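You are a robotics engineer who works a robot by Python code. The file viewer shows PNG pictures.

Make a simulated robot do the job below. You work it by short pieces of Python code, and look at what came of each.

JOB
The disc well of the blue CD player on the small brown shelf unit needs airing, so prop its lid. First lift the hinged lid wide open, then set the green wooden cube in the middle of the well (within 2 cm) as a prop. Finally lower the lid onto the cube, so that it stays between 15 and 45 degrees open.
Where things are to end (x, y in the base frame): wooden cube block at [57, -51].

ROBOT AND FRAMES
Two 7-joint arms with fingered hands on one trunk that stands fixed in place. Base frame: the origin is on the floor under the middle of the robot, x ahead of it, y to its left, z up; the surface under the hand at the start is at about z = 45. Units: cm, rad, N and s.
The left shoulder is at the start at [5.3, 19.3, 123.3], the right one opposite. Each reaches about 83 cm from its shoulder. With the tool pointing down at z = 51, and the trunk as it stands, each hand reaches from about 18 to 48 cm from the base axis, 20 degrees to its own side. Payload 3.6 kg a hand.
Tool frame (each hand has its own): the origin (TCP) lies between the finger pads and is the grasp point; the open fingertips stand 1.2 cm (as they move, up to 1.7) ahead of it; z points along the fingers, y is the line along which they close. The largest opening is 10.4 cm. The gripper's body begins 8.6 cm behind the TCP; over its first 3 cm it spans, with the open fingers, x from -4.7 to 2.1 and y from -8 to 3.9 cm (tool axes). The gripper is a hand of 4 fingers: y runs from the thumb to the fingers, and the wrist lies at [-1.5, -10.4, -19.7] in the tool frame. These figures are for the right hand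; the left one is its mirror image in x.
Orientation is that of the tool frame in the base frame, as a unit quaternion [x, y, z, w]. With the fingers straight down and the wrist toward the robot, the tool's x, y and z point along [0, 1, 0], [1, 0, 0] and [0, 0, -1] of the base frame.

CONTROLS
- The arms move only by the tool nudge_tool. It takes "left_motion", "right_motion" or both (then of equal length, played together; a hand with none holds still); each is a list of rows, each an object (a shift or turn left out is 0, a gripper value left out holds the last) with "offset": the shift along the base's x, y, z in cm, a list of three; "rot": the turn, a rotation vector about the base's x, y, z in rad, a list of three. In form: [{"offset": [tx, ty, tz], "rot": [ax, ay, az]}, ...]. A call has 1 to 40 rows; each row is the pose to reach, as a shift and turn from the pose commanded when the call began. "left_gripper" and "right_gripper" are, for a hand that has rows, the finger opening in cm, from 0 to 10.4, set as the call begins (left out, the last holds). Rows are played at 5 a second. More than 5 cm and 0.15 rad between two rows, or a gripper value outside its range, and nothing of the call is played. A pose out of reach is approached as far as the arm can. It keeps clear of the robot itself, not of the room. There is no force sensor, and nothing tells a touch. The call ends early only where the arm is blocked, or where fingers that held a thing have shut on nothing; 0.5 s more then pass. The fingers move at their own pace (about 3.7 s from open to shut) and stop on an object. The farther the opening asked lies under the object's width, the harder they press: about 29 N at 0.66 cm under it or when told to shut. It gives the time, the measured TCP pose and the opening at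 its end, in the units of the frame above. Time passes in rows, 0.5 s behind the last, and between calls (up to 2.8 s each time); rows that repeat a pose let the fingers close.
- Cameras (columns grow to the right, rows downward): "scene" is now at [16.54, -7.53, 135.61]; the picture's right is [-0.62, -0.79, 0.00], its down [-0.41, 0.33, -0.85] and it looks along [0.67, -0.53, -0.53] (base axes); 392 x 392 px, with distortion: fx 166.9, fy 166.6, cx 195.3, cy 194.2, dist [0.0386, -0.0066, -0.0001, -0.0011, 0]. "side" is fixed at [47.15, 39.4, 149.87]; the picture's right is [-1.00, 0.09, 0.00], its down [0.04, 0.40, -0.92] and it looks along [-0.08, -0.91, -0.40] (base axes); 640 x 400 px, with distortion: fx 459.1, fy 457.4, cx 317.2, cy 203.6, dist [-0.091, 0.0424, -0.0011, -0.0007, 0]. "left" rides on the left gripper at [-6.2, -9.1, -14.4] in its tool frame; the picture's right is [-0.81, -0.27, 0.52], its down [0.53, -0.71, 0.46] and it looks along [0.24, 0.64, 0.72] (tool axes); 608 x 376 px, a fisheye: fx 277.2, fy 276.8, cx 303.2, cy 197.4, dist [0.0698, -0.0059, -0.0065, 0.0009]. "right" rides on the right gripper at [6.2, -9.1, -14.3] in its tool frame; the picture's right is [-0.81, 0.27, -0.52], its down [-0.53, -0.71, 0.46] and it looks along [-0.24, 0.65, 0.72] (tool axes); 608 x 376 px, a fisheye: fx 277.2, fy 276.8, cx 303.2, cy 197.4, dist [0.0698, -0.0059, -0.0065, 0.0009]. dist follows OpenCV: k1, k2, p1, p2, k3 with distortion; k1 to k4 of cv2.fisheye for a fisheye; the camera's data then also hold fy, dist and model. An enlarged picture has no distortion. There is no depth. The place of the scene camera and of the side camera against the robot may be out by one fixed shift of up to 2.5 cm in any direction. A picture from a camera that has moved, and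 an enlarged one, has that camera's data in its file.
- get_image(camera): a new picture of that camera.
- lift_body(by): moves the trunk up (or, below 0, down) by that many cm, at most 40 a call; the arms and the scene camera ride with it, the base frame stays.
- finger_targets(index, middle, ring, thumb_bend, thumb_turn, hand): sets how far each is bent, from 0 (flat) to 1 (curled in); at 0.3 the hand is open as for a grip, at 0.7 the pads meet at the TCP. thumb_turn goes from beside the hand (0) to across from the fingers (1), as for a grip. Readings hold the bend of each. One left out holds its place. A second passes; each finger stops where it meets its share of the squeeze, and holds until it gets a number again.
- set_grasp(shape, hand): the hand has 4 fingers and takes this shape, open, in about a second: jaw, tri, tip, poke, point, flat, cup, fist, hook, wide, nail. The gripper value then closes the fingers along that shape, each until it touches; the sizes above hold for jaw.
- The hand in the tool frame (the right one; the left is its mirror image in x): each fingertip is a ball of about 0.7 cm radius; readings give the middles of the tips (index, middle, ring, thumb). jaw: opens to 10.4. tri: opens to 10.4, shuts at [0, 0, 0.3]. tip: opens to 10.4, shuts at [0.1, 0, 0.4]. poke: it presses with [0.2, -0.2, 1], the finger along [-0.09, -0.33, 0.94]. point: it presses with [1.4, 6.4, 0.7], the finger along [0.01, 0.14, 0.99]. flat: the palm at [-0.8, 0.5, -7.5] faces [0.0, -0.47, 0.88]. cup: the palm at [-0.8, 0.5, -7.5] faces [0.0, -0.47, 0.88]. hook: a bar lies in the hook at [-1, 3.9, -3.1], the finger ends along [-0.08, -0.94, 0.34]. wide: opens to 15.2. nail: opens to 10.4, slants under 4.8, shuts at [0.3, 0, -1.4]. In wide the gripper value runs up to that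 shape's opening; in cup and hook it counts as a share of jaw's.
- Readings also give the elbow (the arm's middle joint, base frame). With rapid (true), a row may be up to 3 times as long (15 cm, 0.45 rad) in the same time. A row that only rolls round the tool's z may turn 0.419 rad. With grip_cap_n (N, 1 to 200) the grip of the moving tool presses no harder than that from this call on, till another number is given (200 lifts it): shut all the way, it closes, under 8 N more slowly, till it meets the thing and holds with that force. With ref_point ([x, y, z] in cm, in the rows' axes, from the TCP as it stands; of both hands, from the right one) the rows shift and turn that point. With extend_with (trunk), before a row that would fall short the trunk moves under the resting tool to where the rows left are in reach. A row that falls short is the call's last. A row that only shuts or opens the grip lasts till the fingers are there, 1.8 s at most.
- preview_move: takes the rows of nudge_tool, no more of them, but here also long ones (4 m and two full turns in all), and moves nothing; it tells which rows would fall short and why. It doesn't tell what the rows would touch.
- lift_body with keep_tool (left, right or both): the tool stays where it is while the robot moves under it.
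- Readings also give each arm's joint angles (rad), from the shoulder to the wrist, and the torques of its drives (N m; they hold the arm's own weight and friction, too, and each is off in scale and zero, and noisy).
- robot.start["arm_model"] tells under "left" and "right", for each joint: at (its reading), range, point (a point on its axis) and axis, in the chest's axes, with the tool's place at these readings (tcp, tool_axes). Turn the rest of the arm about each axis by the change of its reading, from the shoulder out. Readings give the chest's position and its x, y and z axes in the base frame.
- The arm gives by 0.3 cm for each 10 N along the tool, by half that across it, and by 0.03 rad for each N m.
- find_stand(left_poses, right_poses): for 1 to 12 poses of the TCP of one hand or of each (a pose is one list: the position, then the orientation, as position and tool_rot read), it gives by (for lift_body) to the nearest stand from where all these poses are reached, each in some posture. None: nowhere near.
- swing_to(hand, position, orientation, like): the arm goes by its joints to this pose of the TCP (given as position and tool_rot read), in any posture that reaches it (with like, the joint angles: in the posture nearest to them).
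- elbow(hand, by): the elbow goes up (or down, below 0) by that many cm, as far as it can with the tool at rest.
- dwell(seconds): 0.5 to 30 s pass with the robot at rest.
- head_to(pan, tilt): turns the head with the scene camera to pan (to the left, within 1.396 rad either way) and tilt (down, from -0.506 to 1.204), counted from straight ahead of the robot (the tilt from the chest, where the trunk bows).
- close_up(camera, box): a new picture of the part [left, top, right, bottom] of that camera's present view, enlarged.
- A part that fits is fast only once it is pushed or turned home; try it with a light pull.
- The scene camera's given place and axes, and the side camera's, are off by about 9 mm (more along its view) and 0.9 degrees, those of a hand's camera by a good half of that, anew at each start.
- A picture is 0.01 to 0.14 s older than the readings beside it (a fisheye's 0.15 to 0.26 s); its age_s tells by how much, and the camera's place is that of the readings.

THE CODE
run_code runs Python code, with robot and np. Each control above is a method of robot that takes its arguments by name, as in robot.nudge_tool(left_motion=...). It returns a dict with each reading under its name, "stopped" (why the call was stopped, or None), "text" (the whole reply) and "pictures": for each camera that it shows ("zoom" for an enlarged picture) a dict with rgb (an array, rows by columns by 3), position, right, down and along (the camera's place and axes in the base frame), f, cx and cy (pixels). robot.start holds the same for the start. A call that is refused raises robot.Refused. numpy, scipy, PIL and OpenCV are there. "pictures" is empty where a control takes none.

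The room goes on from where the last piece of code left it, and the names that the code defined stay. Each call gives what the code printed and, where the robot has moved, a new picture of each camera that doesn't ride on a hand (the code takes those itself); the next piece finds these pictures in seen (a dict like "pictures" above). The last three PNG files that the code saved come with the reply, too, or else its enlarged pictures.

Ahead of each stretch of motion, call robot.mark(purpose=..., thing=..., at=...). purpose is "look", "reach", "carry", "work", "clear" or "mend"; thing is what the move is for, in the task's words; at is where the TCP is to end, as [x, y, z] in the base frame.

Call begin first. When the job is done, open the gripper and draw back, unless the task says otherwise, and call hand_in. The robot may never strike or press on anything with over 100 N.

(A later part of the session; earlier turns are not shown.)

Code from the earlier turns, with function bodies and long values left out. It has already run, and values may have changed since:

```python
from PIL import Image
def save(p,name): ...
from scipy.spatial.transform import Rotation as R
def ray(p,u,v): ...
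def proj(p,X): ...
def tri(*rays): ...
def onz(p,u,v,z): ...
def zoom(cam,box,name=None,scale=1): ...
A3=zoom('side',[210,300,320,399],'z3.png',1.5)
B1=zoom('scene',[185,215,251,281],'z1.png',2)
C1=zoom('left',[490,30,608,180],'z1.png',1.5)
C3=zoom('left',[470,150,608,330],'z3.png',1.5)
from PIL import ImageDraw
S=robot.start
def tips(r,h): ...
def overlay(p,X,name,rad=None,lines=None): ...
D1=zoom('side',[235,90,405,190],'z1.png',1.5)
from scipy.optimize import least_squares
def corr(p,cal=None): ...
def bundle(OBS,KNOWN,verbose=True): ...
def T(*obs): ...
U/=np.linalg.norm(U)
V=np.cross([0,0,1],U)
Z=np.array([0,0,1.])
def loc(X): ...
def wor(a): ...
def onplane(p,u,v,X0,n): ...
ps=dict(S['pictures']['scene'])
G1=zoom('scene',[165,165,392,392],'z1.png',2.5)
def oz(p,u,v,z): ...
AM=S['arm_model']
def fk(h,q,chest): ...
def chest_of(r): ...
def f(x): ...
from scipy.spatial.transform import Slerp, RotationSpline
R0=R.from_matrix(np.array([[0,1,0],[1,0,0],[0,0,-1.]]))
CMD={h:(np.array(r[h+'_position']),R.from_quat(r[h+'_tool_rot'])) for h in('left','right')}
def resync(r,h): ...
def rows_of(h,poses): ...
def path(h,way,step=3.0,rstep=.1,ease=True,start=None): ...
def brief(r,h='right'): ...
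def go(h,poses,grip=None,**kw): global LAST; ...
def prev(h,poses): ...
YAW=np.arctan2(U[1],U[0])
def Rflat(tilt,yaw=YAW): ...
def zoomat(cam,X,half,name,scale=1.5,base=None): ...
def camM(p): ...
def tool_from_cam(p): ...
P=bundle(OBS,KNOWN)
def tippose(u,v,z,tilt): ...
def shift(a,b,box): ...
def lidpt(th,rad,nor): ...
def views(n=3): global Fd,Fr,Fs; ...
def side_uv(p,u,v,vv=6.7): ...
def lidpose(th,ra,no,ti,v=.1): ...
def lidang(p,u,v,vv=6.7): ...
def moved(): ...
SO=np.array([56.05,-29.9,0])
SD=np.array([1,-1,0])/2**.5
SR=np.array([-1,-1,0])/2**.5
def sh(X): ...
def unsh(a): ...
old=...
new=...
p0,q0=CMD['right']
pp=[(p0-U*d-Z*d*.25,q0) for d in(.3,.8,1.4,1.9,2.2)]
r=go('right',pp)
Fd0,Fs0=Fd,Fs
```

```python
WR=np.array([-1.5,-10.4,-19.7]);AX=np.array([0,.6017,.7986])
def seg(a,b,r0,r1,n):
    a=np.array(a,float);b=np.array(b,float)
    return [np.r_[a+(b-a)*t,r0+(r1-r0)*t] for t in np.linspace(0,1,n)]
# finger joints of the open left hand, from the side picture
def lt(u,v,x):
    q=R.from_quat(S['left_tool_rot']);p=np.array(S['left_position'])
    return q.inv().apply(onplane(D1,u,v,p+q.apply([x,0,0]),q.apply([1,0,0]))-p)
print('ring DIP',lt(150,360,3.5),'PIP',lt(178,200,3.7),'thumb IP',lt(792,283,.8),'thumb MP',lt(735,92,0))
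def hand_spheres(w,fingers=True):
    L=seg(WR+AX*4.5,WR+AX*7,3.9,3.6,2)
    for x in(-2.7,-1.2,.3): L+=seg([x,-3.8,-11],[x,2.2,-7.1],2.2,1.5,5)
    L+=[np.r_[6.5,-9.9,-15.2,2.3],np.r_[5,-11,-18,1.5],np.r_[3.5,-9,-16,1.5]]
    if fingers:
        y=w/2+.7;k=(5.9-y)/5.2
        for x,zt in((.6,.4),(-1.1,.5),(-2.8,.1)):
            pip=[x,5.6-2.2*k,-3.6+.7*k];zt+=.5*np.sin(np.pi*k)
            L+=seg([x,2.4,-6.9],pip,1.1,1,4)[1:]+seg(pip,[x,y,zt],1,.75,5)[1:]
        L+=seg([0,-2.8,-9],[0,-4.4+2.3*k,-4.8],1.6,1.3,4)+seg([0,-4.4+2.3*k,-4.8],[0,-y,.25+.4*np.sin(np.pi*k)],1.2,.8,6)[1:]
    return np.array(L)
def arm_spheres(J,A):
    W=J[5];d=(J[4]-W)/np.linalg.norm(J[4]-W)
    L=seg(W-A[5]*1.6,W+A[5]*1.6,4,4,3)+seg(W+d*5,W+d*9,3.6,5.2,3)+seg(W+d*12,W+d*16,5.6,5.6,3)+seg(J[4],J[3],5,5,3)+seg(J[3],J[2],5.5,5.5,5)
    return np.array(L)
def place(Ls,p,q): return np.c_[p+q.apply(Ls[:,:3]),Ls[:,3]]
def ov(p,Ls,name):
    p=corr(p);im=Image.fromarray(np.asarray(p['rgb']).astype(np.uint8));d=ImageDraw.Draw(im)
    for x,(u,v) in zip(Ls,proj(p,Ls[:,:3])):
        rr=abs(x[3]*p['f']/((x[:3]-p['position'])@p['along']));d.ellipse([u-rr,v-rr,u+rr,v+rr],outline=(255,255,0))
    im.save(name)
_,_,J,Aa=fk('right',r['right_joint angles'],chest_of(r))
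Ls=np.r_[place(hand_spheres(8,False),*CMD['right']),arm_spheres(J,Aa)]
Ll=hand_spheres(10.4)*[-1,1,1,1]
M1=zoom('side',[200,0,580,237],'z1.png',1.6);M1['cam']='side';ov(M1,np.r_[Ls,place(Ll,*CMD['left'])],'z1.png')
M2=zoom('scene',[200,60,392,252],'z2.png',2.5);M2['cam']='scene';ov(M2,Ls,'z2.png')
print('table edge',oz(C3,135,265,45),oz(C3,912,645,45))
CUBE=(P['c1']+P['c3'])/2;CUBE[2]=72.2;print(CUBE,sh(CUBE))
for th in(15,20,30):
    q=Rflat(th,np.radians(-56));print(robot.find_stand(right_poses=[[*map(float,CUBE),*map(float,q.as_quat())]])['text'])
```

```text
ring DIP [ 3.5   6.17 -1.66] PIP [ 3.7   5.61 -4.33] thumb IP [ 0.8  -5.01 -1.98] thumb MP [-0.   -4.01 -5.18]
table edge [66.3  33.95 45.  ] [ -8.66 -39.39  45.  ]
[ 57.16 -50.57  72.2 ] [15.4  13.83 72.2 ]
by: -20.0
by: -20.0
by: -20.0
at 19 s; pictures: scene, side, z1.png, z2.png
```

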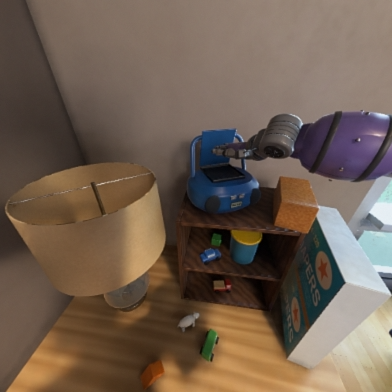

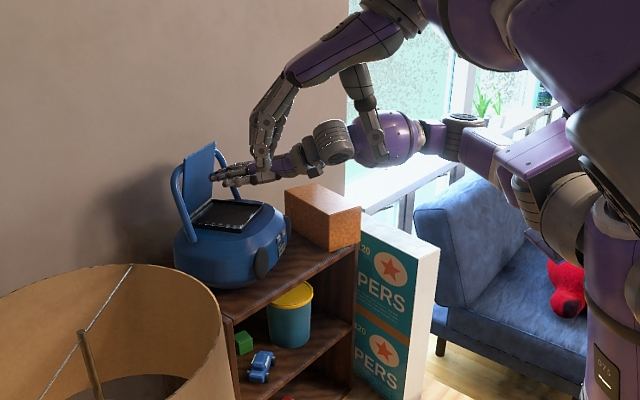

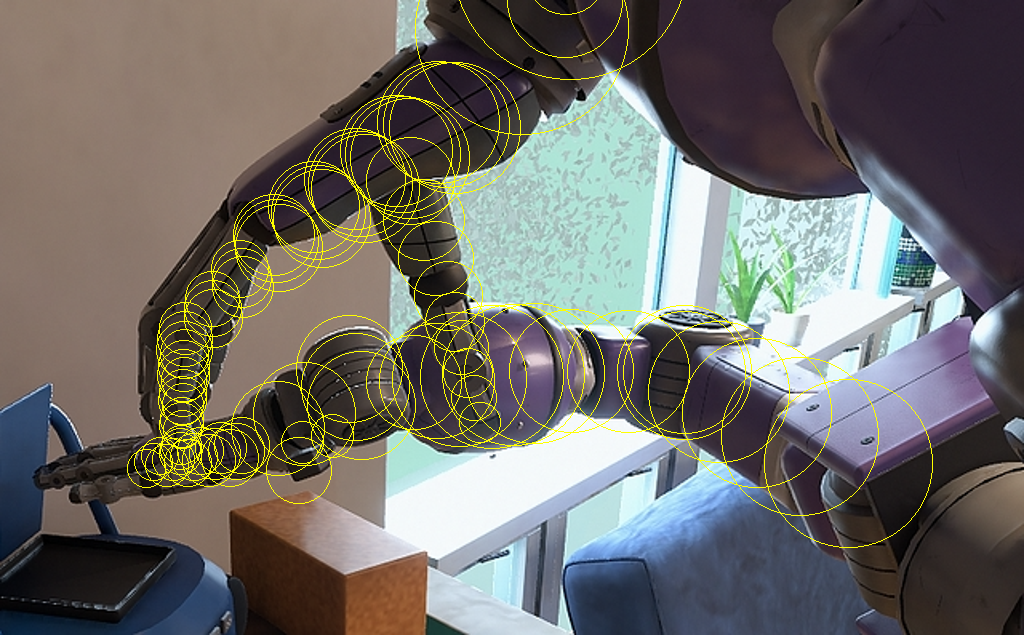

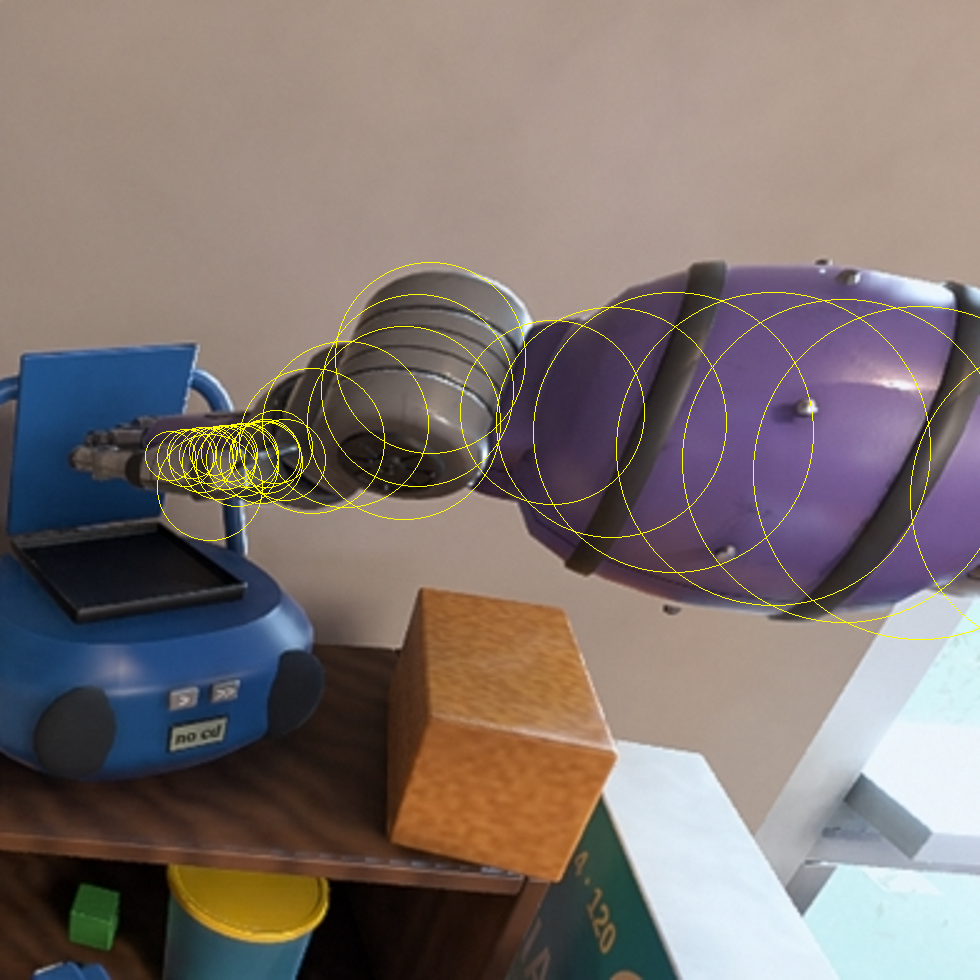

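```python
def hand_spheres(w,fingers=True):
    L=seg(WR+AX*4.5,WR+AX*7,3.9,3.6,2)
    for x in(-2.7,-1.2,.3): L+=seg([x,-3.6,-11.3],[x,2.6,-7.8],2.3,1.5,5)
    L+=[np.r_[6.5,-10,-15.5,2.4],np.r_[5,-11.5,-18,1.5],np.r_[3.5,-9,-16,1.5]]
    if fingers:
        y=w/2+.7;k=(5.9-y)/5.2
        for x,zt in((.6,.4),(-1.1,.5),(-2.8,.1)):
            pip=[x,5.8-2.3*k,-4.3+.9*k];zt+=.5*np.sin(np.pi*k)
            L+=seg([x,3,-7.8],pip,1.1,1,3)[1:]+seg(pip,[x,y,zt],1,.75,4)[1:]
        L+=seg([0,-2.8,-9],[0,-4.1+2.1*k,-5.2],1.6,1.3,3)+seg([0,-4.1+2.1*k,-5.2],[0,-y,.25+.4*np.sin(np.pi*k)],1.2,.8,5)[1:]
    return np.array(L)
def arm_spheres(J,A):
    W=J[5];d=(J[4]-W)/np.linalg.norm(J[4]-W)
    L=seg(W-A[5]*1.6,W+A[5]*1.6,3.9,3.9,3)+seg(W+d*5,W+d*9,3.8,5.6,3)+seg(W+d*12,W+d*16,6.2,6,3)+seg(J[4],J[3],5,5.5,3)+seg(J[3],J[2],6,6,5)
    return np.array(L)
def dbox(X,c,yaw,h):
    Y=R.from_euler('z',-np.radians(yaw)).apply(X-np.array(c,float));d=np.abs(Y)-np.array(h)
    return np.linalg.norm(np.maximum(d,0),axis=1)+np.minimum(d.max(1),0)
def dcyl(X,c,rad,z0,z1):
    d=np.c_[np.linalg.norm(X[:,:2]-c,axis=1)-rad,np.abs(X[:,2]-(z0+z1)/2)-(z1-z0)/2]
    return np.linalg.norm(np.maximum(d,0),axis=1)+np.minimum(d.max(1),0)
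cdir=P['wf']-P['wr'];cyaw=np.degrees(np.arctan2(cdir[1],cdir[0]));print('car yaw',cyaw)
print('car corners',[sh(oz(B1,*q,73.1)) for q in[(176,478),(215,545),(423,465),(385,406)]],'far wheel',sh(oz(B1,350,402,72.4)))
print('top board underside',sh(onplane(B1,300,155,SO,SD)),sh(onplane(A3,400,92,SO,SD)))
OB={'top':lambda X:dbox(X,unsh([15,19.4,94.3]),-45,[15,21,.85]),
'mid':lambda X:dbox(X,unsh([15,19.4,69.45]),-45,[15,21,.8]),
'left':lambda X:dbox(X,unsh([15,-.8,70]),-45,[15,.8,25.1]),
'right':lambda X:dbox(X,unsh([15,39.6,70]),-45,[15,.8,25.1]),
'jar':lambda X:dcyl(X,[45.2,-55.2],5.9,70,83),
'car':lambda X:np.minimum(dbox(X,[52.2,-42,71.7],cyaw,[4.3,2.5,1.5]),dbox(X,[52.3,-41.7,73.5],cyaw,[2.3,1.8,1.3])),
'diaper':lambda X:dbox(X,np.array([11.27,-51.54,70])+np.array([.569,-.822,0])*18,-55.3,[18,4.4,25]),
'box':lambda X:dbox(X,[36.1,-65,100],-60.5,[10.2,5.1,5]),
'player':lambda X:dbox(X,wor([2,0,101]),np.degrees(YAW),[12.8,14,6]),
'lamp':lambda X:dcyl(X,[73.67,-10.25],20,84,109.5),
'table':lambda X:X[:,2]-50}
def clear(Ls,names=None): return {k:round(float((OB[k](Ls[:,:3])-Ls[:,3]).min()),1) for k in (names or OB)}
RNG=np.array(AM['right']['range'])
def swivel(J):
    n=J[5]-J[1];n/=np.linalg.norm(n);e=J[3]-J[1];e-=n*(e@n);dn=-Z+n*n[2];dn/=np.linalg.norm(dn)
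    return np.degrees(np.arctan2(e@np.cross(dn,n),e@dn))
def ik(p,q,chest,q0,sw=None,bound=False):
    def f(x):
        t,M,J,_=fk('right',x,chest)
        return np.r_[t-p,20*(R.from_matrix(M)*q.inv()).as_rotvec(),([.2*(swivel(J)-sw)] if sw is not None else .05*(x-q0))]
    s=least_squares(f,q0,xtol=1e-5,ftol=1e-5);return s.x,np.linalg.norm(s.fun[:6])
print('swivel now',swivel(J))
CYAW=np.radians(-56)
def Rg(th,rho,yaw=CYAW): return R.from_euler('z',yaw)*R.from_euler('x',np.radians(rho))*R.from_euler('y',-np.radians(th))*R0
c0,C0=chest_of(r);qn=np.array(r['right_joint angles'])
for by in(-20,-28):
  for sw in(80,60,40,20):
    for q0 in(np.array([.8,.9,-.8,1.3,-2.3,.9,-2.2]),):
        q=Rg(18,0);ch=(c0+Z*by,C0);x,e=ik(CUBE+Z*.4,q,ch,q0,sw);_,_,J2,A2_=fk('right',x,ch)
        print(by,sw,x,round(e,2),J2[3],clear(arm_spheres(J2,A2_),['top','left','diaper','player']))
for th in(12,16,20,25):
    for rho in(-15,0,10,20,30):
        q=Rg(th,rho);Ls=place(np.r_[hand_spheres(6.5),[np.r_[WR,5]]],CUBE+Z*.6,q)
        print(th,rho,sh(Ls[-1,:3]),clear(Ls,['top','mid','left','jar','car']))
```

```text
car yaw -104.86607819426075
car corners [array([ 4.75,  6.8 , 73.1 ]), array([ 2.08,  8.45, 73.1 ]), array([ 6.44, 15.78, 73.1 ]), array([ 9.  , 14.36, 73.1 ])] far wheel [ 9.64 13.06 72.4 ]
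top board underside [ 0.   10.55 93.64] [-0.    4.27 93.69]
swivel now 88.56067091924156
-20 80 [ 1.18  1.05 -0.96  1.48 -2.89  1.3  -1.62] 0.0 [ 19.18 -45.08  92.32] {'top': 0.1, 'left': 8.2, 'diaper': -0.2, 'player': 2.0}
-20 60 [ 0.92  0.88 -0.48  1.48 -3.08  1.34 -1.87] 0.0 [ 18.36 -42.35  86.72] {'top': 0.2, 'left': 7.8, 'diaper': 1.5, 'player': 2.1}
-20 40 [ 0.82  0.66 -0.14  1.48 -3.27  1.33 -2.12] 0.0 [ 18.64 -38.04  82.15] {'top': 0.3, 'left': 7.4, 'diaper': 5.6, 'player': 2.3}
-20 20 [ 0.82  0.43  0.12  1.48 -3.45  1.28 -2.37] 0.0 [ 19.98 -32.67  79.17] {'top': 0.5, 'left': 7.1, 'diaper': 11.1, 'player': 2.6}
-28 80 [ 1.37  1.13 -1.02  1.59 -2.75  1.41 -1.71] 0.0 [ 19.22 -46.41  88.22] {'top': 0.1, 'left': 8.0, 'diaper': -0.9, 'player': 2.0}
-28 60 [ 1.05  0.95 -0.48  1.59 -2.96  1.49 -1.96] 0.0 [ 19.27 -43.91  82.  ] {'top': 0.2, 'left': 7.7, 'diaper': 0.7, 'player': 2.2}
-28 40 [ 0.94  0.73 -0.15  1.59 -3.18  1.51 -2.21] 0.0 [ 20.31 -39.65  76.93] {'top': 0.4, 'left': 7.3, 'diaper': 4.8, 'player': 2.4}
-28 20 [ 0.93  0.49  0.11  1.59 -3.39  1.47 -2.47] 0.0 [ 22.23 -34.14  73.62] {'top': 0.6, 'left': 7.0, 'diaper': 10.6, 'player': 2.8}
12 -15 [ 1.96  8.18 89.71] {'top': -1.3, 'mid': 0.4, 'left': -0.5, 'jar': 4.5, 'car': 0.7}
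12 0 [ 1.11 12.58 89.91] {'top': -1.5, 'mid': 0.3, 'left': 2.6, 'jar': 1.9, 'car': 0.7}
12 10 [ 0.55 15.47 89.39] {'top': -0.9, 'mid': 0.3, 'left': 4.9, 'jar': 0.3, 'car': 0.7}
12 20 [ 0.01 18.23 88.36] {'top': 0.1, 'mid': 0.4, 'left': 7.3, 'jar': -1.2, 'car': 0.6}
12 30 [-0.49 20.77 86.87] {'top': 1.6, 'mid': 0.5, 'left': 9.8, 'jar': -2.6, 'car': 0.5}
16 -15 [ 0.77  8.22 88.71] {'top': -0.3, 'mid': 0.1, 'left': -0.5, 'jar': 4.4, 'car': 0.6}
16 0 [-0.03 12.35 88.87] {'top': -0.4, 'mid': 0.1, 'left': 2.4, 'jar': 2.0, 'car': 0.6}
16 10 [-0.56 15.07 88.37] {'top': 0.1, 'mid': 0.1, 'left': 4.6, 'jar': 0.4, 'car': 0.5}
16 20 [-1.06 17.66 87.39] {'top': 1.2, 'mid': 0.2, 'left': 6.9, 'jar': -1.0, 'car': 0.4}
16 30 [-1.52 20.04 85.97] {'top': 2.6, 'mid': 0.3, 'left': 9.2, 'jar': -2.2, 'car': 0.3}
20 -15 [-0.34  8.3  87.63] {'top': 0.8, 'mid': -0.1, 'left': -0.4, 'jar': 4.4, 'car': 0.6}
20 0 [-1.09 12.15 87.75] {'top': 0.8, 'mid': -0.2, 'left': 2.2, 'jar': 2.0, 'car': 0.4}
20 10 [-1.58 14.67 87.27] {'top': 1.4, 'mid': -0.2, 'left': 4.2, 'jar': 0.6, 'car': 0.3}
20 20 [-2.05 17.08 86.34] {'top': 2.4, 'mid': -0.1, 'left': 6.4, 'jar': -0.8, 'car': 0.2}
20 30 [-2.48 19.29 85.  ] {'top': 3.8, 'mid': 0.1, 'left': 8.6, 'jar': -2.0, 'car': 0.1}
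25 -15 [-1.64  8.44 86.19] {'top': 2.4, 'mid': -0.4, 'left': -0.2, 'jar': 4.4, 'car': 0.4}
25 0 [-2.31 11.91 86.26] {'top': 2.6, 'mid': -0.5, 'left': 2.1, 'jar': 2.1, 'car': 0.3}
25 10 [-2.75 14.18 85.79] {'top': 3.1, 'mid': -0.4, 'left': 3.8, 'jar': 0.7, 'car': 0.2}
25 20 [-3.17 16.34 84.93] {'top': 4.1, 'mid': -0.3, 'left': 5.7, 'jar': -0.5, 'car': 0.2}
25 30 [-3.56 18.32 83.71] {'top': 5.4, 'mid': -0.2, 'left': 7.7, 'jar': -1.6, 'car': 0.1}
at 19 s; pictures: none, as the robot has not moved
```

```python
def Ropt(kind,pitch,dyaw,tilt):
    # pitch: tool z below horizontal about the closing line; tilt: closing line raised at the finger end
    az=CYAW+np.radians({'A':0,'B':-90,'C':90}[kind]+dyaw)
    rho={'A':90-pitch,'B':90-pitch,'C':-(90-pitch)}[kind]
    return Rg(tilt,rho,az)
HS=np.r_[hand_spheres(6.5),[np.r_[WR,5]]]
for kind in 'ABC':
    out=[]
    for pitch in range(10,121,5):
        for dy in range(-25,26,5):
            for ti in range(-10,26,5):
                q=Ropt(kind,pitch,dy,ti);dev=np.degrees(np.arccos(abs(q.apply([0,1,0])@R.from_euler('z',CYAW+(0 if kind=='A' else np.pi/2)).apply([1,0,0]))))
                if dev>26: continue
                c=clear(place(HS,CUBE+Z*.7,q),['top','mid','left','jar','car'])
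                out.append((min(c['top'],c['left'],c['jar'],c['car']+1.5,c['mid']+2.5),round(dev),pitch,dy,ti,c))
    for lim in(5,10,15,20,26):
        print(kind,lim,max([o for o in out if o[1]<=lim],key=lambda o:o[0]))
```

```text
code27:13: RuntimeWarning: invalid value encountered in arccos
  q=Ropt(kind,pitch,dy,ti);dev=np.degrees(np.arccos(abs(q.apply([0,1,0])@R.from_euler('z',CYAW+(0 if kind=='A' else np.pi/2)).apply([1,0,0]))))
Traceback (most recent call last):
  File "code27", line 16, in <module>
    out.append((min(c['top'],c['left'],c['jar'],c['car']+1.5,c['mid']+2.5),round(dev),pitch,dy,ti,c))
                                                                           ~~~~~^^^^^
ValueError: cannot convert float NaN to integer
at 19 s; pictures: none, as the robot has not moved
```

```python
for kind in 'ABC':
    out=[]
    for pitch in range(10,121,5):
        for dy in range(-25,26,5):
            for ti in range(-25,26,5):
                q=Ropt(kind,pitch,dy,ti);dev=np.degrees(np.arccos(min(1,abs(q.apply([0,1,0])@R.from_euler('z',CYAW+(0 if kind=='A' else np.pi/2)).apply([1,0,0])))))
                if dev>26: continue
                c=clear(place(HS,CUBE+Z*.7,q),['top','mid','left','jar','car'])
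                out.append((min(c['top'],c['left'],c['jar'],c['car']+1.5,c['mid']+2.5),round(dev),pitch,dy,ti,c))
    for lim in(5,10,15,20,26):
        print(kind,lim,max([o for o in out if o[1]<=lim],key=lambda o:o[0]))
```

```text
A 5 (-1.7, 5, 70, 0, 5, {'top': -1.5, 'mid': 0.7, 'left': 8.2, 'jar': -1.7, 'car': 0.6})
A 10 (-1.1, 10, 75, 0, 10, {'top': -1.1, 'mid': 0.6, 'left': 6.3, 'jar': -0.6, 'car': 0.7})
A 15 (-0.3, 15, 75, 0, 15, {'top': 0.2, 'mid': 0.3, 'left': 5.8, 'jar': -0.3, 'car': 0.5})
A 20 (0.9, 20, 85, 0, 20, {'top': 0.9, 'mid': -0.1, 'left': 3.2, 'jar': 1.3, 'car': 0.4})
A 26 (1.8, 25, 90, 0, 25, {'top': 2.5, 'mid': -0.4, 'left': 2.1, 'jar': 2.1, 'car': 0.3})
B 5 (-1.4, 5, 120, -5, 5, {'top': -1.4, 'mid': 1.0, 'left': -0.6, 'jar': 1.4, 'car': 3.0})
B 10 (-0.7, 10, 50, 0, -10, {'top': 0.3, 'mid': -0.8, 'left': -0.7, 'jar': 0.1, 'car': 1.7})
B 15 (-0.1, 15, 45, -10, -20, {'top': 0.8, 'mid': -1.4, 'left': 0.0, 'jar': -0.1, 'car': 0.7})
B 20 (-0.1, 16, 40, -15, -25, {'top': 1.4, 'mid': -1.5, 'left': -0.0, 'jar': -0.1, 'car': -0.2})
B 26 (0.6, 22, 120, -25, 15, {'top': 0.7, 'mid': 0.4, 'left': 0.6, 'jar': 1.9, 'car': 2.0})
C 5 (2.1, 5, 30, -5, 0, {'top': 4.9, 'mid': 0.9, 'left': 7.1, 'jar': 2.2, 'car': 0.6})
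C 10 (2.3, 10, 35, 0, -10, {'top': 2.5, 'mid': 0.5, 'left': 6.8, 'jar': 2.3, 'car': 1.4})
C 15 (2.3, 10, 35, 0, -10, {'top': 2.5, 'mid': 0.5, 'left': 6.8, 'jar': 2.3, 'car': 1.4})
C 20 (2.3, 10, 35, 0, -10, {'top': 2.5, 'mid': 0.5, 'left': 6.8, 'jar': 2.3, 'car': 1.4})
C 26 (2.3, 10, 35, 0, -10, {'top': 2.5, 'mid': 0.5, 'left': 6.8, 'jar': 2.3, 'car': 1.4})
at 19 s; pictures: none, as the robot has not moved
```

```python
GP=np.array([-.1,0,.8])
def gpose(X,pitch,dy=0,ti=0):
    q=Ropt('C',pitch,dy,ti);return np.array(X)-q.apply(GP),q
ED=np.array([np.cos(CYAW),np.sin(CYAW),0])
poses={'grasp':gpose(CUBE+Z*.2,33,0,-3),'above':gpose(CUBE-ED*5+Z*5.2,26),'edge':gpose(CUBE-ED*13+Z*6,28),'out':gpose(CUBE-ED*21+Z*7,35)}
for by in(0,-10,-15):
  ch=(c0+Z*by,C0)
  for sw in(15,35,55):
    for n,(p,q) in poses.items():
        x,e=ik(p,q,ch,np.array([.5,.6,0,1.4,-.2,-.7,-.9]),sw);_,_,J2,A2_=fk('right',x,ch)
        c=clear(np.r_[arm_spheres(J2,A2_),place(hand_spheres(7),p,q)])
        print(by,sw,n,x,round(e,2),J2[3],{k:v for k,v in c.items() if v<4})
```

```text
0 15 grasp [ 0.66  0.31  0.32  0.92  0.83 -0.23 -1.91] 0.0 [ 16.08 -29.52  95.83] {'mid': 0.7, 'jar': 1.9, 'car': 0.7}
0 15 above [ 0.42  0.21  0.34  1.36  0.5  -0.28 -1.62] 0.0 [  9.46 -26.71  93.26] {'jar': 1.9, 'car': 3.1}
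0 15 edge [ 0.23  0.14  0.24  1.66  0.06 -0.37 -1.14] 0.0 [  3.59 -24.18  92.52] {'car': 2.8}
0 15 out [ 0.08  0.13  0.11  1.93 -0.14 -0.57 -0.84] 0.0 [ -1.03 -23.57  93.04] {}
0 35 grasp [ 0.63  0.45  0.01  0.92  0.43 -0.13 -1.19] 0.0 [ 15.14 -32.91  96.97] {'mid': 0.7, 'jar': 1.9, 'car': 0.7}
0 35 above [ 0.38  0.42  0.07  1.36 -0.13 -0.23 -0.7 ] 0.0 [  8.26 -32.07  94.97] {'jar': 1.9, 'car': 3.1}
0 35 edge [ 0.2   0.38  0.01  1.66 -0.37 -0.41 -0.44] 0.0 [  3.03 -30.89  94.42] {'car': 2.8}
0 35 out [ 0.08  0.4  -0.1   1.93 -0.37 -0.65 -0.34] 0.0 [ -0.44 -31.25  95.06] {}
0 55 grasp [ 0.66  0.6  -0.32  0.92 -0.5  -0.14  0.06] 0.0 [ 15.21 -36.07  98.88] {'top': 3.5, 'mid': 0.7, 'jar': 1.9, 'car': 0.7}
0 55 above [ 0.4   0.63 -0.22  1.36 -0.63 -0.32  0.09] 0.0 [  8.65 -37.04  97.83] {'jar': 1.9, 'car': 3.1}
0 55 edge [ 0.23  0.63 -0.26  1.66 -0.61 -0.54  0.08] 0.0 [  4.44 -36.97  97.59] {'car': 2.8}
0 55 out [ 0.15  0.67 -0.36  1.93 -0.5  -0.77  0.08] 0.0 [  2.33 -37.91  98.42] {}
-10 15 grasp [ 0.57  0.31  0.36  1.37  0.39 -0.57 -1.42] 0.0 [ 13.63 -29.8   85.1 ] {'mid': 0.7, 'jar': 1.9, 'car': 0.7}
-10 15 above [ 0.41  0.24  0.37  1.71  0.3  -0.61 -1.37] 0.0 [  8.87 -27.59  83.42] {'jar': 1.9, 'car': 3.1}
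-10 15 edge [ 0.24  0.17  0.28  1.99  0.09 -0.71 -1.14] 0.0 [  3.86 -25.25  82.69] {'car': 2.8}
-10 15 out [ 0.12  0.16  0.15  2.23 -0.03 -0.92 -0.92] 0.0 [  0.38 -24.7   82.96] {}
-10 35 grasp [ 0.52  0.52  0.11  1.37  0.29 -0.5  -0.99] 0.0 [ 11.92 -34.97  87.12] {'mid': 0.7, 'jar': 1.9, 'car': 0.7}
-10 35 above [ 0.34  0.48  0.15  1.71  0.11 -0.55 -0.88] 0.0 [  7.05 -34.09  85.87] {'jar': 1.9, 'car': 3.1}
-10 35 edge [ 0.19  0.45  0.09  1.99 -0.09 -0.71 -0.68] 0.0 [  2.83 -32.9   85.33] {'car': 2.8}
-10 35 out [ 0.1   0.46 -0.02  2.23 -0.14 -0.95 -0.52] 0.0 [  0.58 -33.14  85.74] {}
-10 55 grasp [ 0.53  0.73 -0.17  1.37  0.11 -0.45 -0.5 ] 0.0 [ 11.63 -39.68  90.51] {'top': 3.8, 'mid': 0.7, 'jar': 1.9, 'car': 0.7, 'diaper': 3.2}
-10 55 above [ 0.33  0.73 -0.08  1.71 -0.13 -0.55 -0.36] 0.0 [  7.   -39.98  89.98] {'jar': 1.9, 'car': 3.1, 'diaper': 3.7}
-10 55 edge [ 0.19  0.73 -0.12  1.99 -0.25 -0.76 -0.23] 0.0 [  3.84 -39.7   89.73] {'car': 2.8}
-10 55 out [ 0.15  0.76 -0.23  2.23 -0.22 -1.01 -0.14] 0.0 [  2.91 -40.35  90.38] {}
-15 15 grasp [ 0.58  0.33  0.38  1.52  0.35 -0.73 -1.35] 0.0 [ 13.75 -30.45  80.38] {'mid': 0.7, 'jar': 1.9, 'car': 0.7}
-15 15 above [ 0.43  0.27  0.38  1.84  0.28 -0.77 -1.32] 0.0 [  9.69 -28.49  78.79] {'jar': 1.9, 'car': 3.1}
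-15 15 edge [ 0.28  0.2   0.29  2.11  0.11 -0.89 -1.14] 0.0 [  5.25 -26.2   77.86] {'car': 2.8}
-15 15 out [ 0.2   0.19  0.16  2.35  0.01 -1.12 -0.94] 0.0 [  2.64 -25.59  77.85] {}
-15 35 grasp [ 0.51  0.56  0.14  1.52  0.31 -0.65 -0.97] 0.0 [ 11.69 -36.07  82.75] {'mid': 0.7, 'jar': 1.9, 'car': 0.7}
-15 35 above [ 0.35  0.52  0.19  1.84  0.17 -0.7  -0.9 ] 0.0 [  7.53 -35.28  81.58] {'jar': 1.9, 'car': 3.1}
-15 35 edge [ 0.22  0.48  0.12  2.11  0.   -0.87 -0.73] 0.0 [  3.88 -34.09  80.86] {'car': 2.8}
-15 35 out [ 0.17  0.5   0.01  2.35 -0.05 -1.12 -0.57] 0.0 [  2.46 -34.21  81.03] {}
-15 55 grasp [ 0.51  0.79 -0.12  1.52  0.21 -0.59 -0.56] 0.0 [ 11.08 -41.11  86.72] {'top': 3.9, 'mid': 0.7, 'jar': 1.9, 'car': 0.7, 'diaper': 1.9}
-15 55 above [ 0.33  0.79 -0.02  1.84  0.02 -0.67 -0.45] 0.0 [  7.09 -41.33  86.25] {'jar': 1.9, 'car': 3.1, 'diaper': 2.8}
-15 55 edge [ 0.21  0.78 -0.06  2.11 -0.11 -0.88 -0.32] 0.0 [  4.45 -40.99  85.87] {'car': 2.8}
-15 55 out [ 0.2   0.81 -0.17  2.35 -0.09 -1.15 -0.2 ] 0.0 [  4.24 -41.48  86.37] {}
at 19 s; pictures: none, as the robot has not moved
```

```python
OB['lid']=lambda X:dbox(X,wor([7.7,0,114.5]),np.degrees(YAW),[2.2,12.3,7.5])
ch=(c0,C0);p0,q0=CMD['right']
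pout,qout=poses['out'];pS=pout+Z*9
xS,e=ik(pS,qout,ch,np.array([.1,.46,0,2.2,-.14,-.9,-.5]),33);print(pS,xS,e)
for back,left,dn in((12,2,0),(16,4,0),(20,6,0)):
    pB=p0-U*back+V*left-Z*dn
    xB,e=ik(pB,q0,ch,qn);print('back',back,pB,xB,e)
    for t in np.linspace(0,1,11):
        x=xB+(xS-xB)*t;p,M,J2,A2_=fk('right',x,ch)
        Hs=np.r_[hand_spheres(10.4),seg([-1,3,-7],[-1,10.5,-2],3,2.5,4)]
        c=clear(np.r_[arm_spheres(J2,A2_),place(Hs,p,R.from_matrix(M))])
        print('  ',p,{k:v for k,v in c.items() if v<9})
```

```text
[ 45.02 -32.57  88.58] [ 0.1   0.43 -0.01  2.21 -0.15 -0.91 -0.55] 1.3535255712965255e-11
back 12 [ 41.67 -42.15 110.51] [ 1.5   1.9  -1.14  2.39 -2.41  0.92 -1.9 ] 0.00017500297459100108
   [ 41.67 -42.15 110.51] {'player': 4.4}
   [ 43.81 -30.7  108.49] {'player': 1.6}
   [ 43.87 -20.23 109.37] {'player': 6.7, 'lamp': 2.4}
   [ 43.36 -12.53 112.99] {'lamp': -1.0}
   [ 43.74  -8.86 118.01] {'lamp': 0.2}
   [ 45.78  -9.55 122.24] {'lamp': 2.5}
   [ 49.12 -13.88 123.37] {'diaper': 7.1, 'lamp': 3.8}
   [ 52.35 -20.27 119.92] {'diaper': 5.2, 'lamp': 2.1}
   [ 53.61 -26.68 111.8 ] {'diaper': 6.7, 'player': 6.0, 'lamp': -2.6}
   [ 51.34 -31.2  100.51] {'top': 4.1, 'left': 4.2, 'player': 2.1, 'lamp': -2.2}
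   [ 45.02 -32.57  88.58] {'top': 3.2, 'left': 2.5, 'player': 4.6, 'lamp': 3.3}
back 16 [ 38.58 -38.92 110.51] [ 1.53  1.96 -1.16  2.56 -2.45  1.   -1.81] 0.00021649004545652316
   [ 38.58 -38.92 110.51] {'player': 6.1}
   [ 40.24 -28.19 108.28] {'player': 2.5}
   [ 40.   -18.13 109.  ] {'lamp': 4.3}
   [ 39.38 -10.52 112.68] {'lamp': 2.3}
   [ 39.9   -6.71 118.06] {'lamp': 3.2}
   [ 42.42  -7.26 122.91] {'lamp': 4.9}
   [ 46.57 -11.66 124.7 ] {'diaper': 7.6, 'lamp': 5.6}
   [ 50.84 -18.44 121.63] {'diaper': 5.2, 'lamp': 4.0}
   [ 53.07 -25.49 113.39] {'diaper': 6.5, 'player': 7.8, 'lamp': -1.1}
   [ 51.37 -30.71 101.45] {'top': 5.3, 'left': 5.3, 'player': 2.2, 'lamp': -2.4}
   [ 45.02 -32.57  88.58] {'top': 3.2, 'left': 2.5, 'player': 4.6, 'lamp': 3.3}
back 20 [ 35.49 -35.68 110.51] [ 1.55  1.99 -1.16  2.72 -2.47  1.1  -1.72] 0.0002508995149198661
   [ 35.49 -35.68 110.51] {'player': 7.9}
   [ 36.65 -25.76 108.02] {'player': 5.1}
   [ 36.07 -16.19 108.57] {'lamp': 6.9}
   [ 35.31  -8.72 112.27] {'lamp': 6.2}
   [ 35.96  -4.8  117.99] {'lamp': 7.4}
   [ 38.93  -5.18 123.44] {'lamp': 8.5}
   [ 43.9  -9.6 125.9] {'diaper': 7.9, 'lamp': 8.3}
   [ 49.22 -16.7  123.25] {'diaper': 5.3, 'lamp': 6.2}
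   [ 52.46 -24.34 114.92] {'diaper': 6.3, 'lamp': 0.6}
   [ 51.38 -30.23 102.36] {'top': 6.4, 'left': 6.5, 'player': 2.3, 'lamp': -2.6}
   [ 45.02 -32.57  88.58] {'top': 3.2, 'left': 2.5, 'player': 4.6, 'lamp': 3.3}
at 19 s; pictures: none, as the robot has not moved
```

```python
from scipy.optimize import minimize
import time
OB['body']=lambda X:dbox(X,[-4,0,100],0,[17,12,50])
OB['lhand']=lambda X:dbox(X,[39,-3,147],0,[11,8,13])
OB['wall']=lambda X:31-sh(X)[:,0]
ROOM=[k for k in OB if k not in('body',)]
HC=np.array(seg(WR+AX*5,[-1,2.6,-7.8],4,3.4,3)+[np.r_[6,-10.3,-16,3],np.r_[-1,5.9,-3,3],np.r_[-1,5.9,0,2.7],np.r_[0,-5.9,0,1.2],np.r_[0,-4.1,-5,1.6]])
def evalswing(xa,xb,ch,n=13):
    Lh=[];La=[];ps=[]
    for t in np.linspace(0,1,n):
        p,M,J2,A2_=fk('right',xa+(xb-xa)*t,ch);ps.append(p)
        a=arm_spheres(J2,A2_);Lh+=[np.c_[p+HC[:,:3]@M.T,HC[:,3]],a[:9]];La.append(a[9:])
    Lh=np.concatenate(Lh);Ls=np.r_[Lh,np.concatenate(La)];ps=np.array(ps)
    c={k:float((OB[k](Ls[:,:3])-Ls[:,3]).min()) for k in ROOM};c['body']=float((OB['body'](Lh[:,:3])-Lh[:,3]).min())+4
    d=ps[-1]-ps[0];tt=np.clip((ps-ps[0])@d/(d@d),0,1);dev=np.linalg.norm(ps-ps[0]-tt[:,None]*d,axis=1).max()
    return c,dev,ps
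def cost(y):
    xa,xb=y[:7],y[7:];c,dev,ps=evalswing(xa,xb,ch,9)
    _,Ma,Ja,_=fk('right',xa,ch);_,Mb,Jb,_=fk('right',xb,ch)
    L=np.linalg.norm(ps[0]-p0)+np.linalg.norm(np.diff(ps,axis=0),axis=1).sum()+np.linalg.norm(ps[-1]-pS)
    pen=sum(max(0,7.5-v)**2 for v in c.values())+max(0,dev-13)**2+max(0,min(ps[0,2],ps[-1,2])-ps[:,2].min()-2)**2
    return .3*L+pen+10*(R.from_matrix(Ma)*q0.inv()).magnitude()**2+10*(R.from_matrix(Mb)*qout.inv()).magnitude()**2+.02*(swivel(Ja)-90)**2+.01*(swivel(Jb)-35)**2+100*max(0,xb[5]+.6)**2+100*max(0,.5-xa[5])**2
xB,_=ik(p0-U*14,q0,ch,qn)
t0=time.time();bn=[(a+.15,b-.15) for a,b in RNG]*2
s=minimize(cost,np.r_[xB,xS],method='L-BFGS-B',bounds=bn,options={'maxiter':35});print(time.time()-t0,s.fun)
xa,xb=s.x[:7],s.x[7:];c,dev,ps_=evalswing(xa,xb,ch);print(xa,xb,{k:round(v,1) for k,v in c.items()},dev,ps_)
for x,qq in((xa,q0),(xb,qout)):
    p,M,J2,_=fk('right',x,ch);print(p,np.degrees((R.from_matrix(M)*qq.inv()).as_rotvec()),swivel(J2),J2[3],J2[5])
```

```text
2.882587432861328 35.65435800475706
[ 0.73  1.82 -0.13  2.27 -1.28  0.96 -2.38] [-0.31  0.54 -0.28  2.36 -0.73 -0.54 -0.13] {'top': 14.1, 'mid': 25.0, 'left': 15.8, 'right': 18.5, 'jar': 25.3, 'car': 25.1, 'diaper': 8.1, 'box': 13.8, 'player': 9.9, 'lamp': 6.4, 'table': 35.2, 'lid': 23.1, 'lhand': 12.2, 'wall': 38.6, 'body': 7.3} 13.334051075675376 [[ 37.8  -25.1  113.92]
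 [ 38.31 -20.44 112.55]
 [ 38.75 -16.61 112.04]
 [ 39.39 -13.85 112.06]
 [ 40.31 -12.28 112.15]
 [ 41.46 -11.87 111.86]
 [ 42.65 -12.47 110.82]
 [ 43.6  -13.81 108.77]
 [ 43.96 -15.58 105.67]
 [ 43.43 -17.44 101.61]
 [ 41.8  -19.05  96.88]
 [ 38.96 -20.14  91.86]
 [ 34.97 -20.53  86.96]]
[ 37.8  -25.1  113.92] [26.71 24.63 24.73] 95.5649442014443 [  5.57 -49.6  131.19] [ 30.2  -34.48 132.75]
[ 34.97 -20.53  86.96] [-0.05 -8.07 18.84] 37.743440198060185 [ -9.74 -34.55 100.61] [ 14.92 -19.85  96.85]
at 19 s; pictures: none, as the robot has not moved
```

```python
def simrows(pp,x,ch,w=10.4,extra=None,every=1,lim=6,HSx=None):
    for i,(p,q) in enumerate(pp):
        x,e=ik(p,q,ch,x);_,_,J2,A2_=fk('right',x,ch)
        Hs=hand_spheres(w) if HSx is None else HSx
        if extra is not None: Hs=np.r_[Hs,extra]
        c=clear(np.r_[arm_spheres(J2,A2_),place(Hs,p,q)],ROOM)
        if i%every==0 or i==len(pp)-1: print(i,p,x,round(swivel(J2)),{k:v for k,v in c.items() if v<lim})
    return x
pa,Ma,_,_=fk('right',xa,ch);qa=R.from_matrix(Ma)
mid=Slerp([0,1],R.concatenate([q0,qa]))
pp=path('right',[(p0-U*7+V*3+Z*1,mid(.15)),(p0-U*16+V*10+Z*2.5,mid(.6)),(pa,qa)],step=3)
FLATS=np.r_[hand_spheres(8,False),seg([-1,3,-7.5],[-1,10.5,-2],1.2,1,5),seg([1.2,3,-7.5],[1.2,9.8,-2.5],1.2,1,5),seg([-3.2,3,-7.5],[-3.2,9.8,-2.5],1.2,1,5),seg([3,-2,-9],[4.2,5.6,-4.7],1.5,1,5)]
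xe=simrows(pp,qn,ch,HSx=FLATS,lim=9)
c,dev,_=evalswing(xe,xb,ch);print({k:round(v,1) for k,v in c.items()},dev)
prev('right',pp)
```

```text
0 [ 51.65 -47.58 110.61] [ 1.44  1.61 -1.01  1.94 -2.29  0.89 -2.19] 89 {'player': 8.2, 'lid': 1.1}
1 [ 50.38 -46.55 110.82] [ 1.44  1.64 -1.01  2.   -2.25  0.89 -2.19] 90 {'player': 8.2, 'lid': 2.5}
2 [ 48.69 -45.01 111.12] [ 1.45  1.68 -1.    2.06 -2.21  0.91 -2.18] 90 {'player': 8.2, 'lid': 4.5}
3 [ 46.87 -43.08 111.47] [ 1.46  1.72 -0.99  2.14 -2.15  0.93 -2.17] 91 {'player': 8.3, 'lid': 6.7}
4 [ 45.22 -40.99 111.83] [ 1.48  1.75 -0.97  2.18 -2.03  0.95 -2.22] 90 {'player': 8.1, 'lid': 8.7}
5 [ 43.65 -38.76 112.2 ] [ 1.49  1.76 -0.95  2.22 -1.91  0.98 -2.26] 89 {'player': 7.9}
6 [ 42.22 -36.43 112.56] [ 1.51  1.77 -0.92  2.25 -1.8   1.02 -2.29] 88 {'player': 7.6}
7 [ 40.98 -34.08 112.9 ] [ 1.52  1.75 -0.9   2.27 -1.7   1.06 -2.31] 87 {'player': 7.4}
8 [ 39.95 -31.73 113.2 ] [ 1.54  1.73 -0.88  2.28 -1.61  1.1  -2.33] 85 {'player': 7.0}
9 [ 39.04 -29.35 113.48] [ 1.55  1.69 -0.86  2.28 -1.52  1.14 -2.33] 83 {'player': 6.9}
10 [ 38.37 -27.3  113.7 ] [ 1.56  1.64 -0.85  2.28 -1.46  1.17 -2.33] 82 {'player': 7.2}
11 [ 37.98 -25.83 113.85] [ 1.56  1.61 -0.84  2.28 -1.42  1.2  -2.32] 81 {'player': 7.9}
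12 [ 37.8  -25.1  113.92] [ 1.57  1.59 -0.84  2.27 -1.4   1.21 -2.32] 80 {'player': 8.3}
{'top': 16.5, 'mid': 25.0, 'left': 17.0, 'right': 18.0, 'jar': 26.1, 'car': 25.2, 'diaper': 6.2, 'box': 12.8, 'player': 9.9, 'lamp': 7.1, 'table': 35.2, 'lid': 23.1, 'lhand': 10.2, 'wall': 38.6, 'body': 7.3} 20.68605123422829
every row is in reach
right fingertips at the last pose, as now bent (base frame): [[47.8, -24.4, 115.5], [48.5, -26.3, 113.8], [47.8, -28.4, 113.6], [43.9, -22.8, 119.0]]
at 19 s; pictures: scene, side
```

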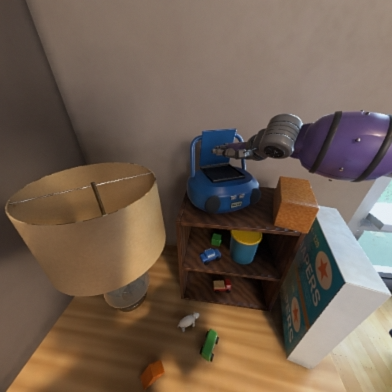

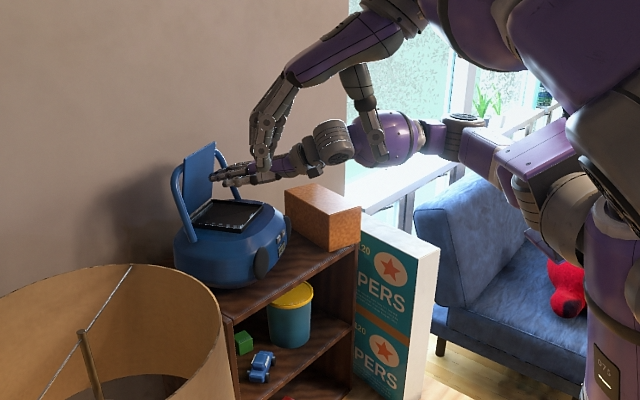

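```python
robot.mark(purpose='clear',thing='hinged lid of the blue CD player',at=[float(a) for a in pp[-1][0]])
r=go('right',pp)
robot.mark(purpose='reach',thing='green wooden cube',at=[float(a) for a in poses['grasp'][0]])
r=robot.set_grasp(shape='tri',hand='right');brief(r)
xa=np.array(r['right_joint angles']);ch=chest_of(r)
def cost2(xb):
    c,dev,ps=evalswing(xa,xb,ch,9);_,Mb,Jb,_=fk('right',xb,ch)
    L=np.linalg.norm(np.diff(ps,axis=0),axis=1).sum()+np.linalg.norm(ps[-1]-pS)
    pen=sum(max(0,7-v)**2 for v in c.values())+max(0,dev-15)**2+max(0,min(ps[0,2],ps[-1,2])-ps[:,2].min()-2)**2
    return .3*L+pen+20*(R.from_matrix(Mb)*qout.inv()).magnitude()**2+.01*(swivel(Jb)-35)**2+100*max(0,xb[5]+.7)**2
s=minimize(cost2,xb,method='L-BFGS-B',bounds=bn[:7],options={'maxiter':60});xb=s.x
c,dev,ps_=evalswing(xa,xb,ch);print(xb,{k:round(v,1) for k,v in c.items()},dev,ps_)
p,M,J2,_=fk('right',xb,ch);print(p,np.degrees((R.from_matrix(M)*qout.inv()).as_rotvec()),swivel(J2),J2[3],J2[5])
```

```text
err [-0.06 -0.03 -0.03] [-0.19 -0.19 -0.2 ]
t 21.6 stopped None
  position [37.74, -25.13, 113.89]
  tool_rot [0.684, 0.701, 0.089, -0.183]
  width 0.0
  bend [0.0, 0.0, 0.0, 0.7, 0.0]
  fingertips [[1.17, 9.75, -2.53], [-1.17, 10.66, -1.89], [-3.23, 9.8, -2.5], [4.13, 5.58, -4.72]]
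  joint angles [1.562, 1.593, -0.833, 2.278, -1.41, 1.204, -2.316]
  joint torques [6.57, 3.45, 7.17, -1.49, -0.22, -0.63, 0.04]
  elbow [7.09, -50.68, 124.57]
  chest [3.48, 0.02, 124.18] [0.9291, 0.0, -0.3698]
t 22.5 stopped None
  position [37.76, -25.15, 113.9]
  tool_rot [0.684, 0.701, 0.089, -0.183]
  width 9.7
  bend [0.3, 0.29, 0.93, 0.32, 0.87]
  fingertips [[0.81, 6.02, 0.15], [-0.9, 6.0, 0.3], [-2.49, -0.61, -5.12], [0.87, -5.24, 0.4]]
  joint angles [1.562, 1.593, -0.833, 2.278, -1.41, 1.204, -2.316]
  joint torques [6.49, 4.23, 6.71, -1.38, -0.1, -0.6, -0.02]
  elbow [7.09, -50.68, 124.57]
  chest [3.47, 0.02, 124.18] [0.9291, 0.0, -0.3698]
[-0.05  0.8  -0.65  2.36 -1.26 -0.68  0.55] {'top': 16.9, 'mid': 29.2, 'left': 18.7, 'right': 18.5, 'jar': 28.8, 'car': 28.6, 'diaper': 6.9, 'box': 13.5, 'player': 9.9, 'lamp': 6.5, 'table': 36.4, 'lid': 23.1, 'lhand': 11.0, 'wall': 38.7, 'body': 6.4} 15.975207388777678 [[ 37.77 -25.07 113.89]
 [ 38.79 -19.93 112.45]
 [ 39.37 -15.29 111.54]
 [ 39.77 -11.41 111.1 ]
 [ 40.19  -8.5  110.91]
 [ 40.77  -6.65 110.68]
 [ 41.47  -5.85 110.08]
 [ 42.16  -6.   108.85]
 [ 42.6   -6.93 106.83]
 [ 42.52  -8.42 104.  ]
 [ 41.67 -10.26 100.5 ]
 [ 39.88 -12.27  96.57]
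 [ 37.05 -14.3   92.52]]
[ 37.05 -14.3   92.52] [  8.44 -23.46  25.86] 48.85143524320948 [ -2.01 -40.47 101.58] [ 15.44 -17.8   97.11]
at 23 s; pictures: scene, side
```

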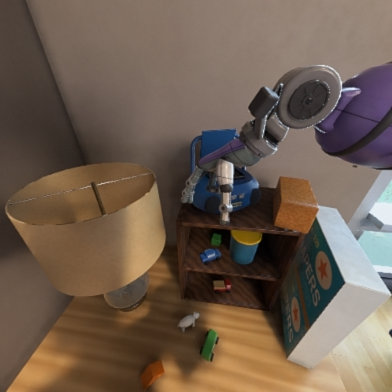

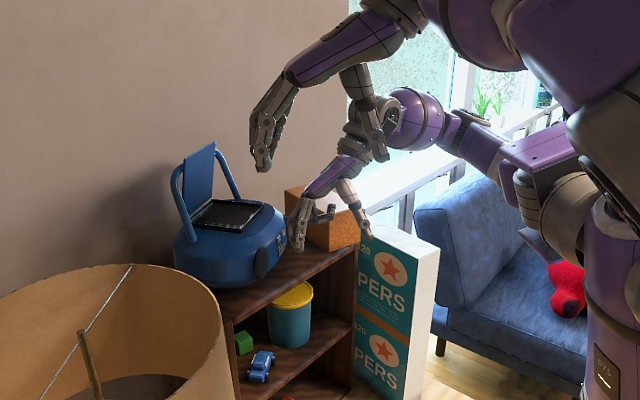

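```python
qb=R.from_matrix(M)
robot.mark(purpose='reach',thing='green wooden cube',at=[float(a) for a in p])
try:
    r=robot.swing_to(hand='right',position=[float(a) for a in p],orientation=[float(a) for a in qb.as_quat()],like=[float(a) for a in xb])
    print(r['text'][:300]);brief(r);CMD['right']=(p,qb);print(np.array(r['right_position'])-p)
except robot.Refused as e: print('refused',e)
```

```text
t: 26.2
left_position: [41.93, -3.1, 135.32]
left_tool_rot: [0.707, 0.707, 0.001, 0.0]
left_width: 10.36
left_shape: jaw
left_bend: [0.3, 0.3, 0.3, 0.3, 0.97]
left_fingertips: [[-0.64, 5.75, 0.28], [1.04, 5.88, 0.41], [2.79, 5.97, -0.06], [0.01, -5.9, 0.22]]
left_joint angles: [2.672, 0.274, -1.365,
t 26.2 stopped None
  position [37.09, -14.3, 92.55]
  tool_rot [0.297, 0.771, 0.026, 0.563]
  width 10.34
  bend [0.3, 0.3, 0.95, 0.3, 0.97]
  fingertips [[0.9, 5.88, 0.29], [-0.88, 5.94, 0.42], [-2.54, -0.71, -5.48], [-0.03, -5.92, 0.23]]
  joint angles [-0.073, 0.773, -0.611, 2.367, -1.251, -0.641, 0.532]
  joint torques [1.58, 3.52, 2.37, 6.08, -0.62, -0.04, 0.03]
  elbow [-2.84, -40.05, 100.93]
  chest [3.49, 0.03, 124.15] [0.9289, 0.0, -0.3704]
[ 0.04 -0.    0.03]
at 26 s; pictures: scene, side
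```

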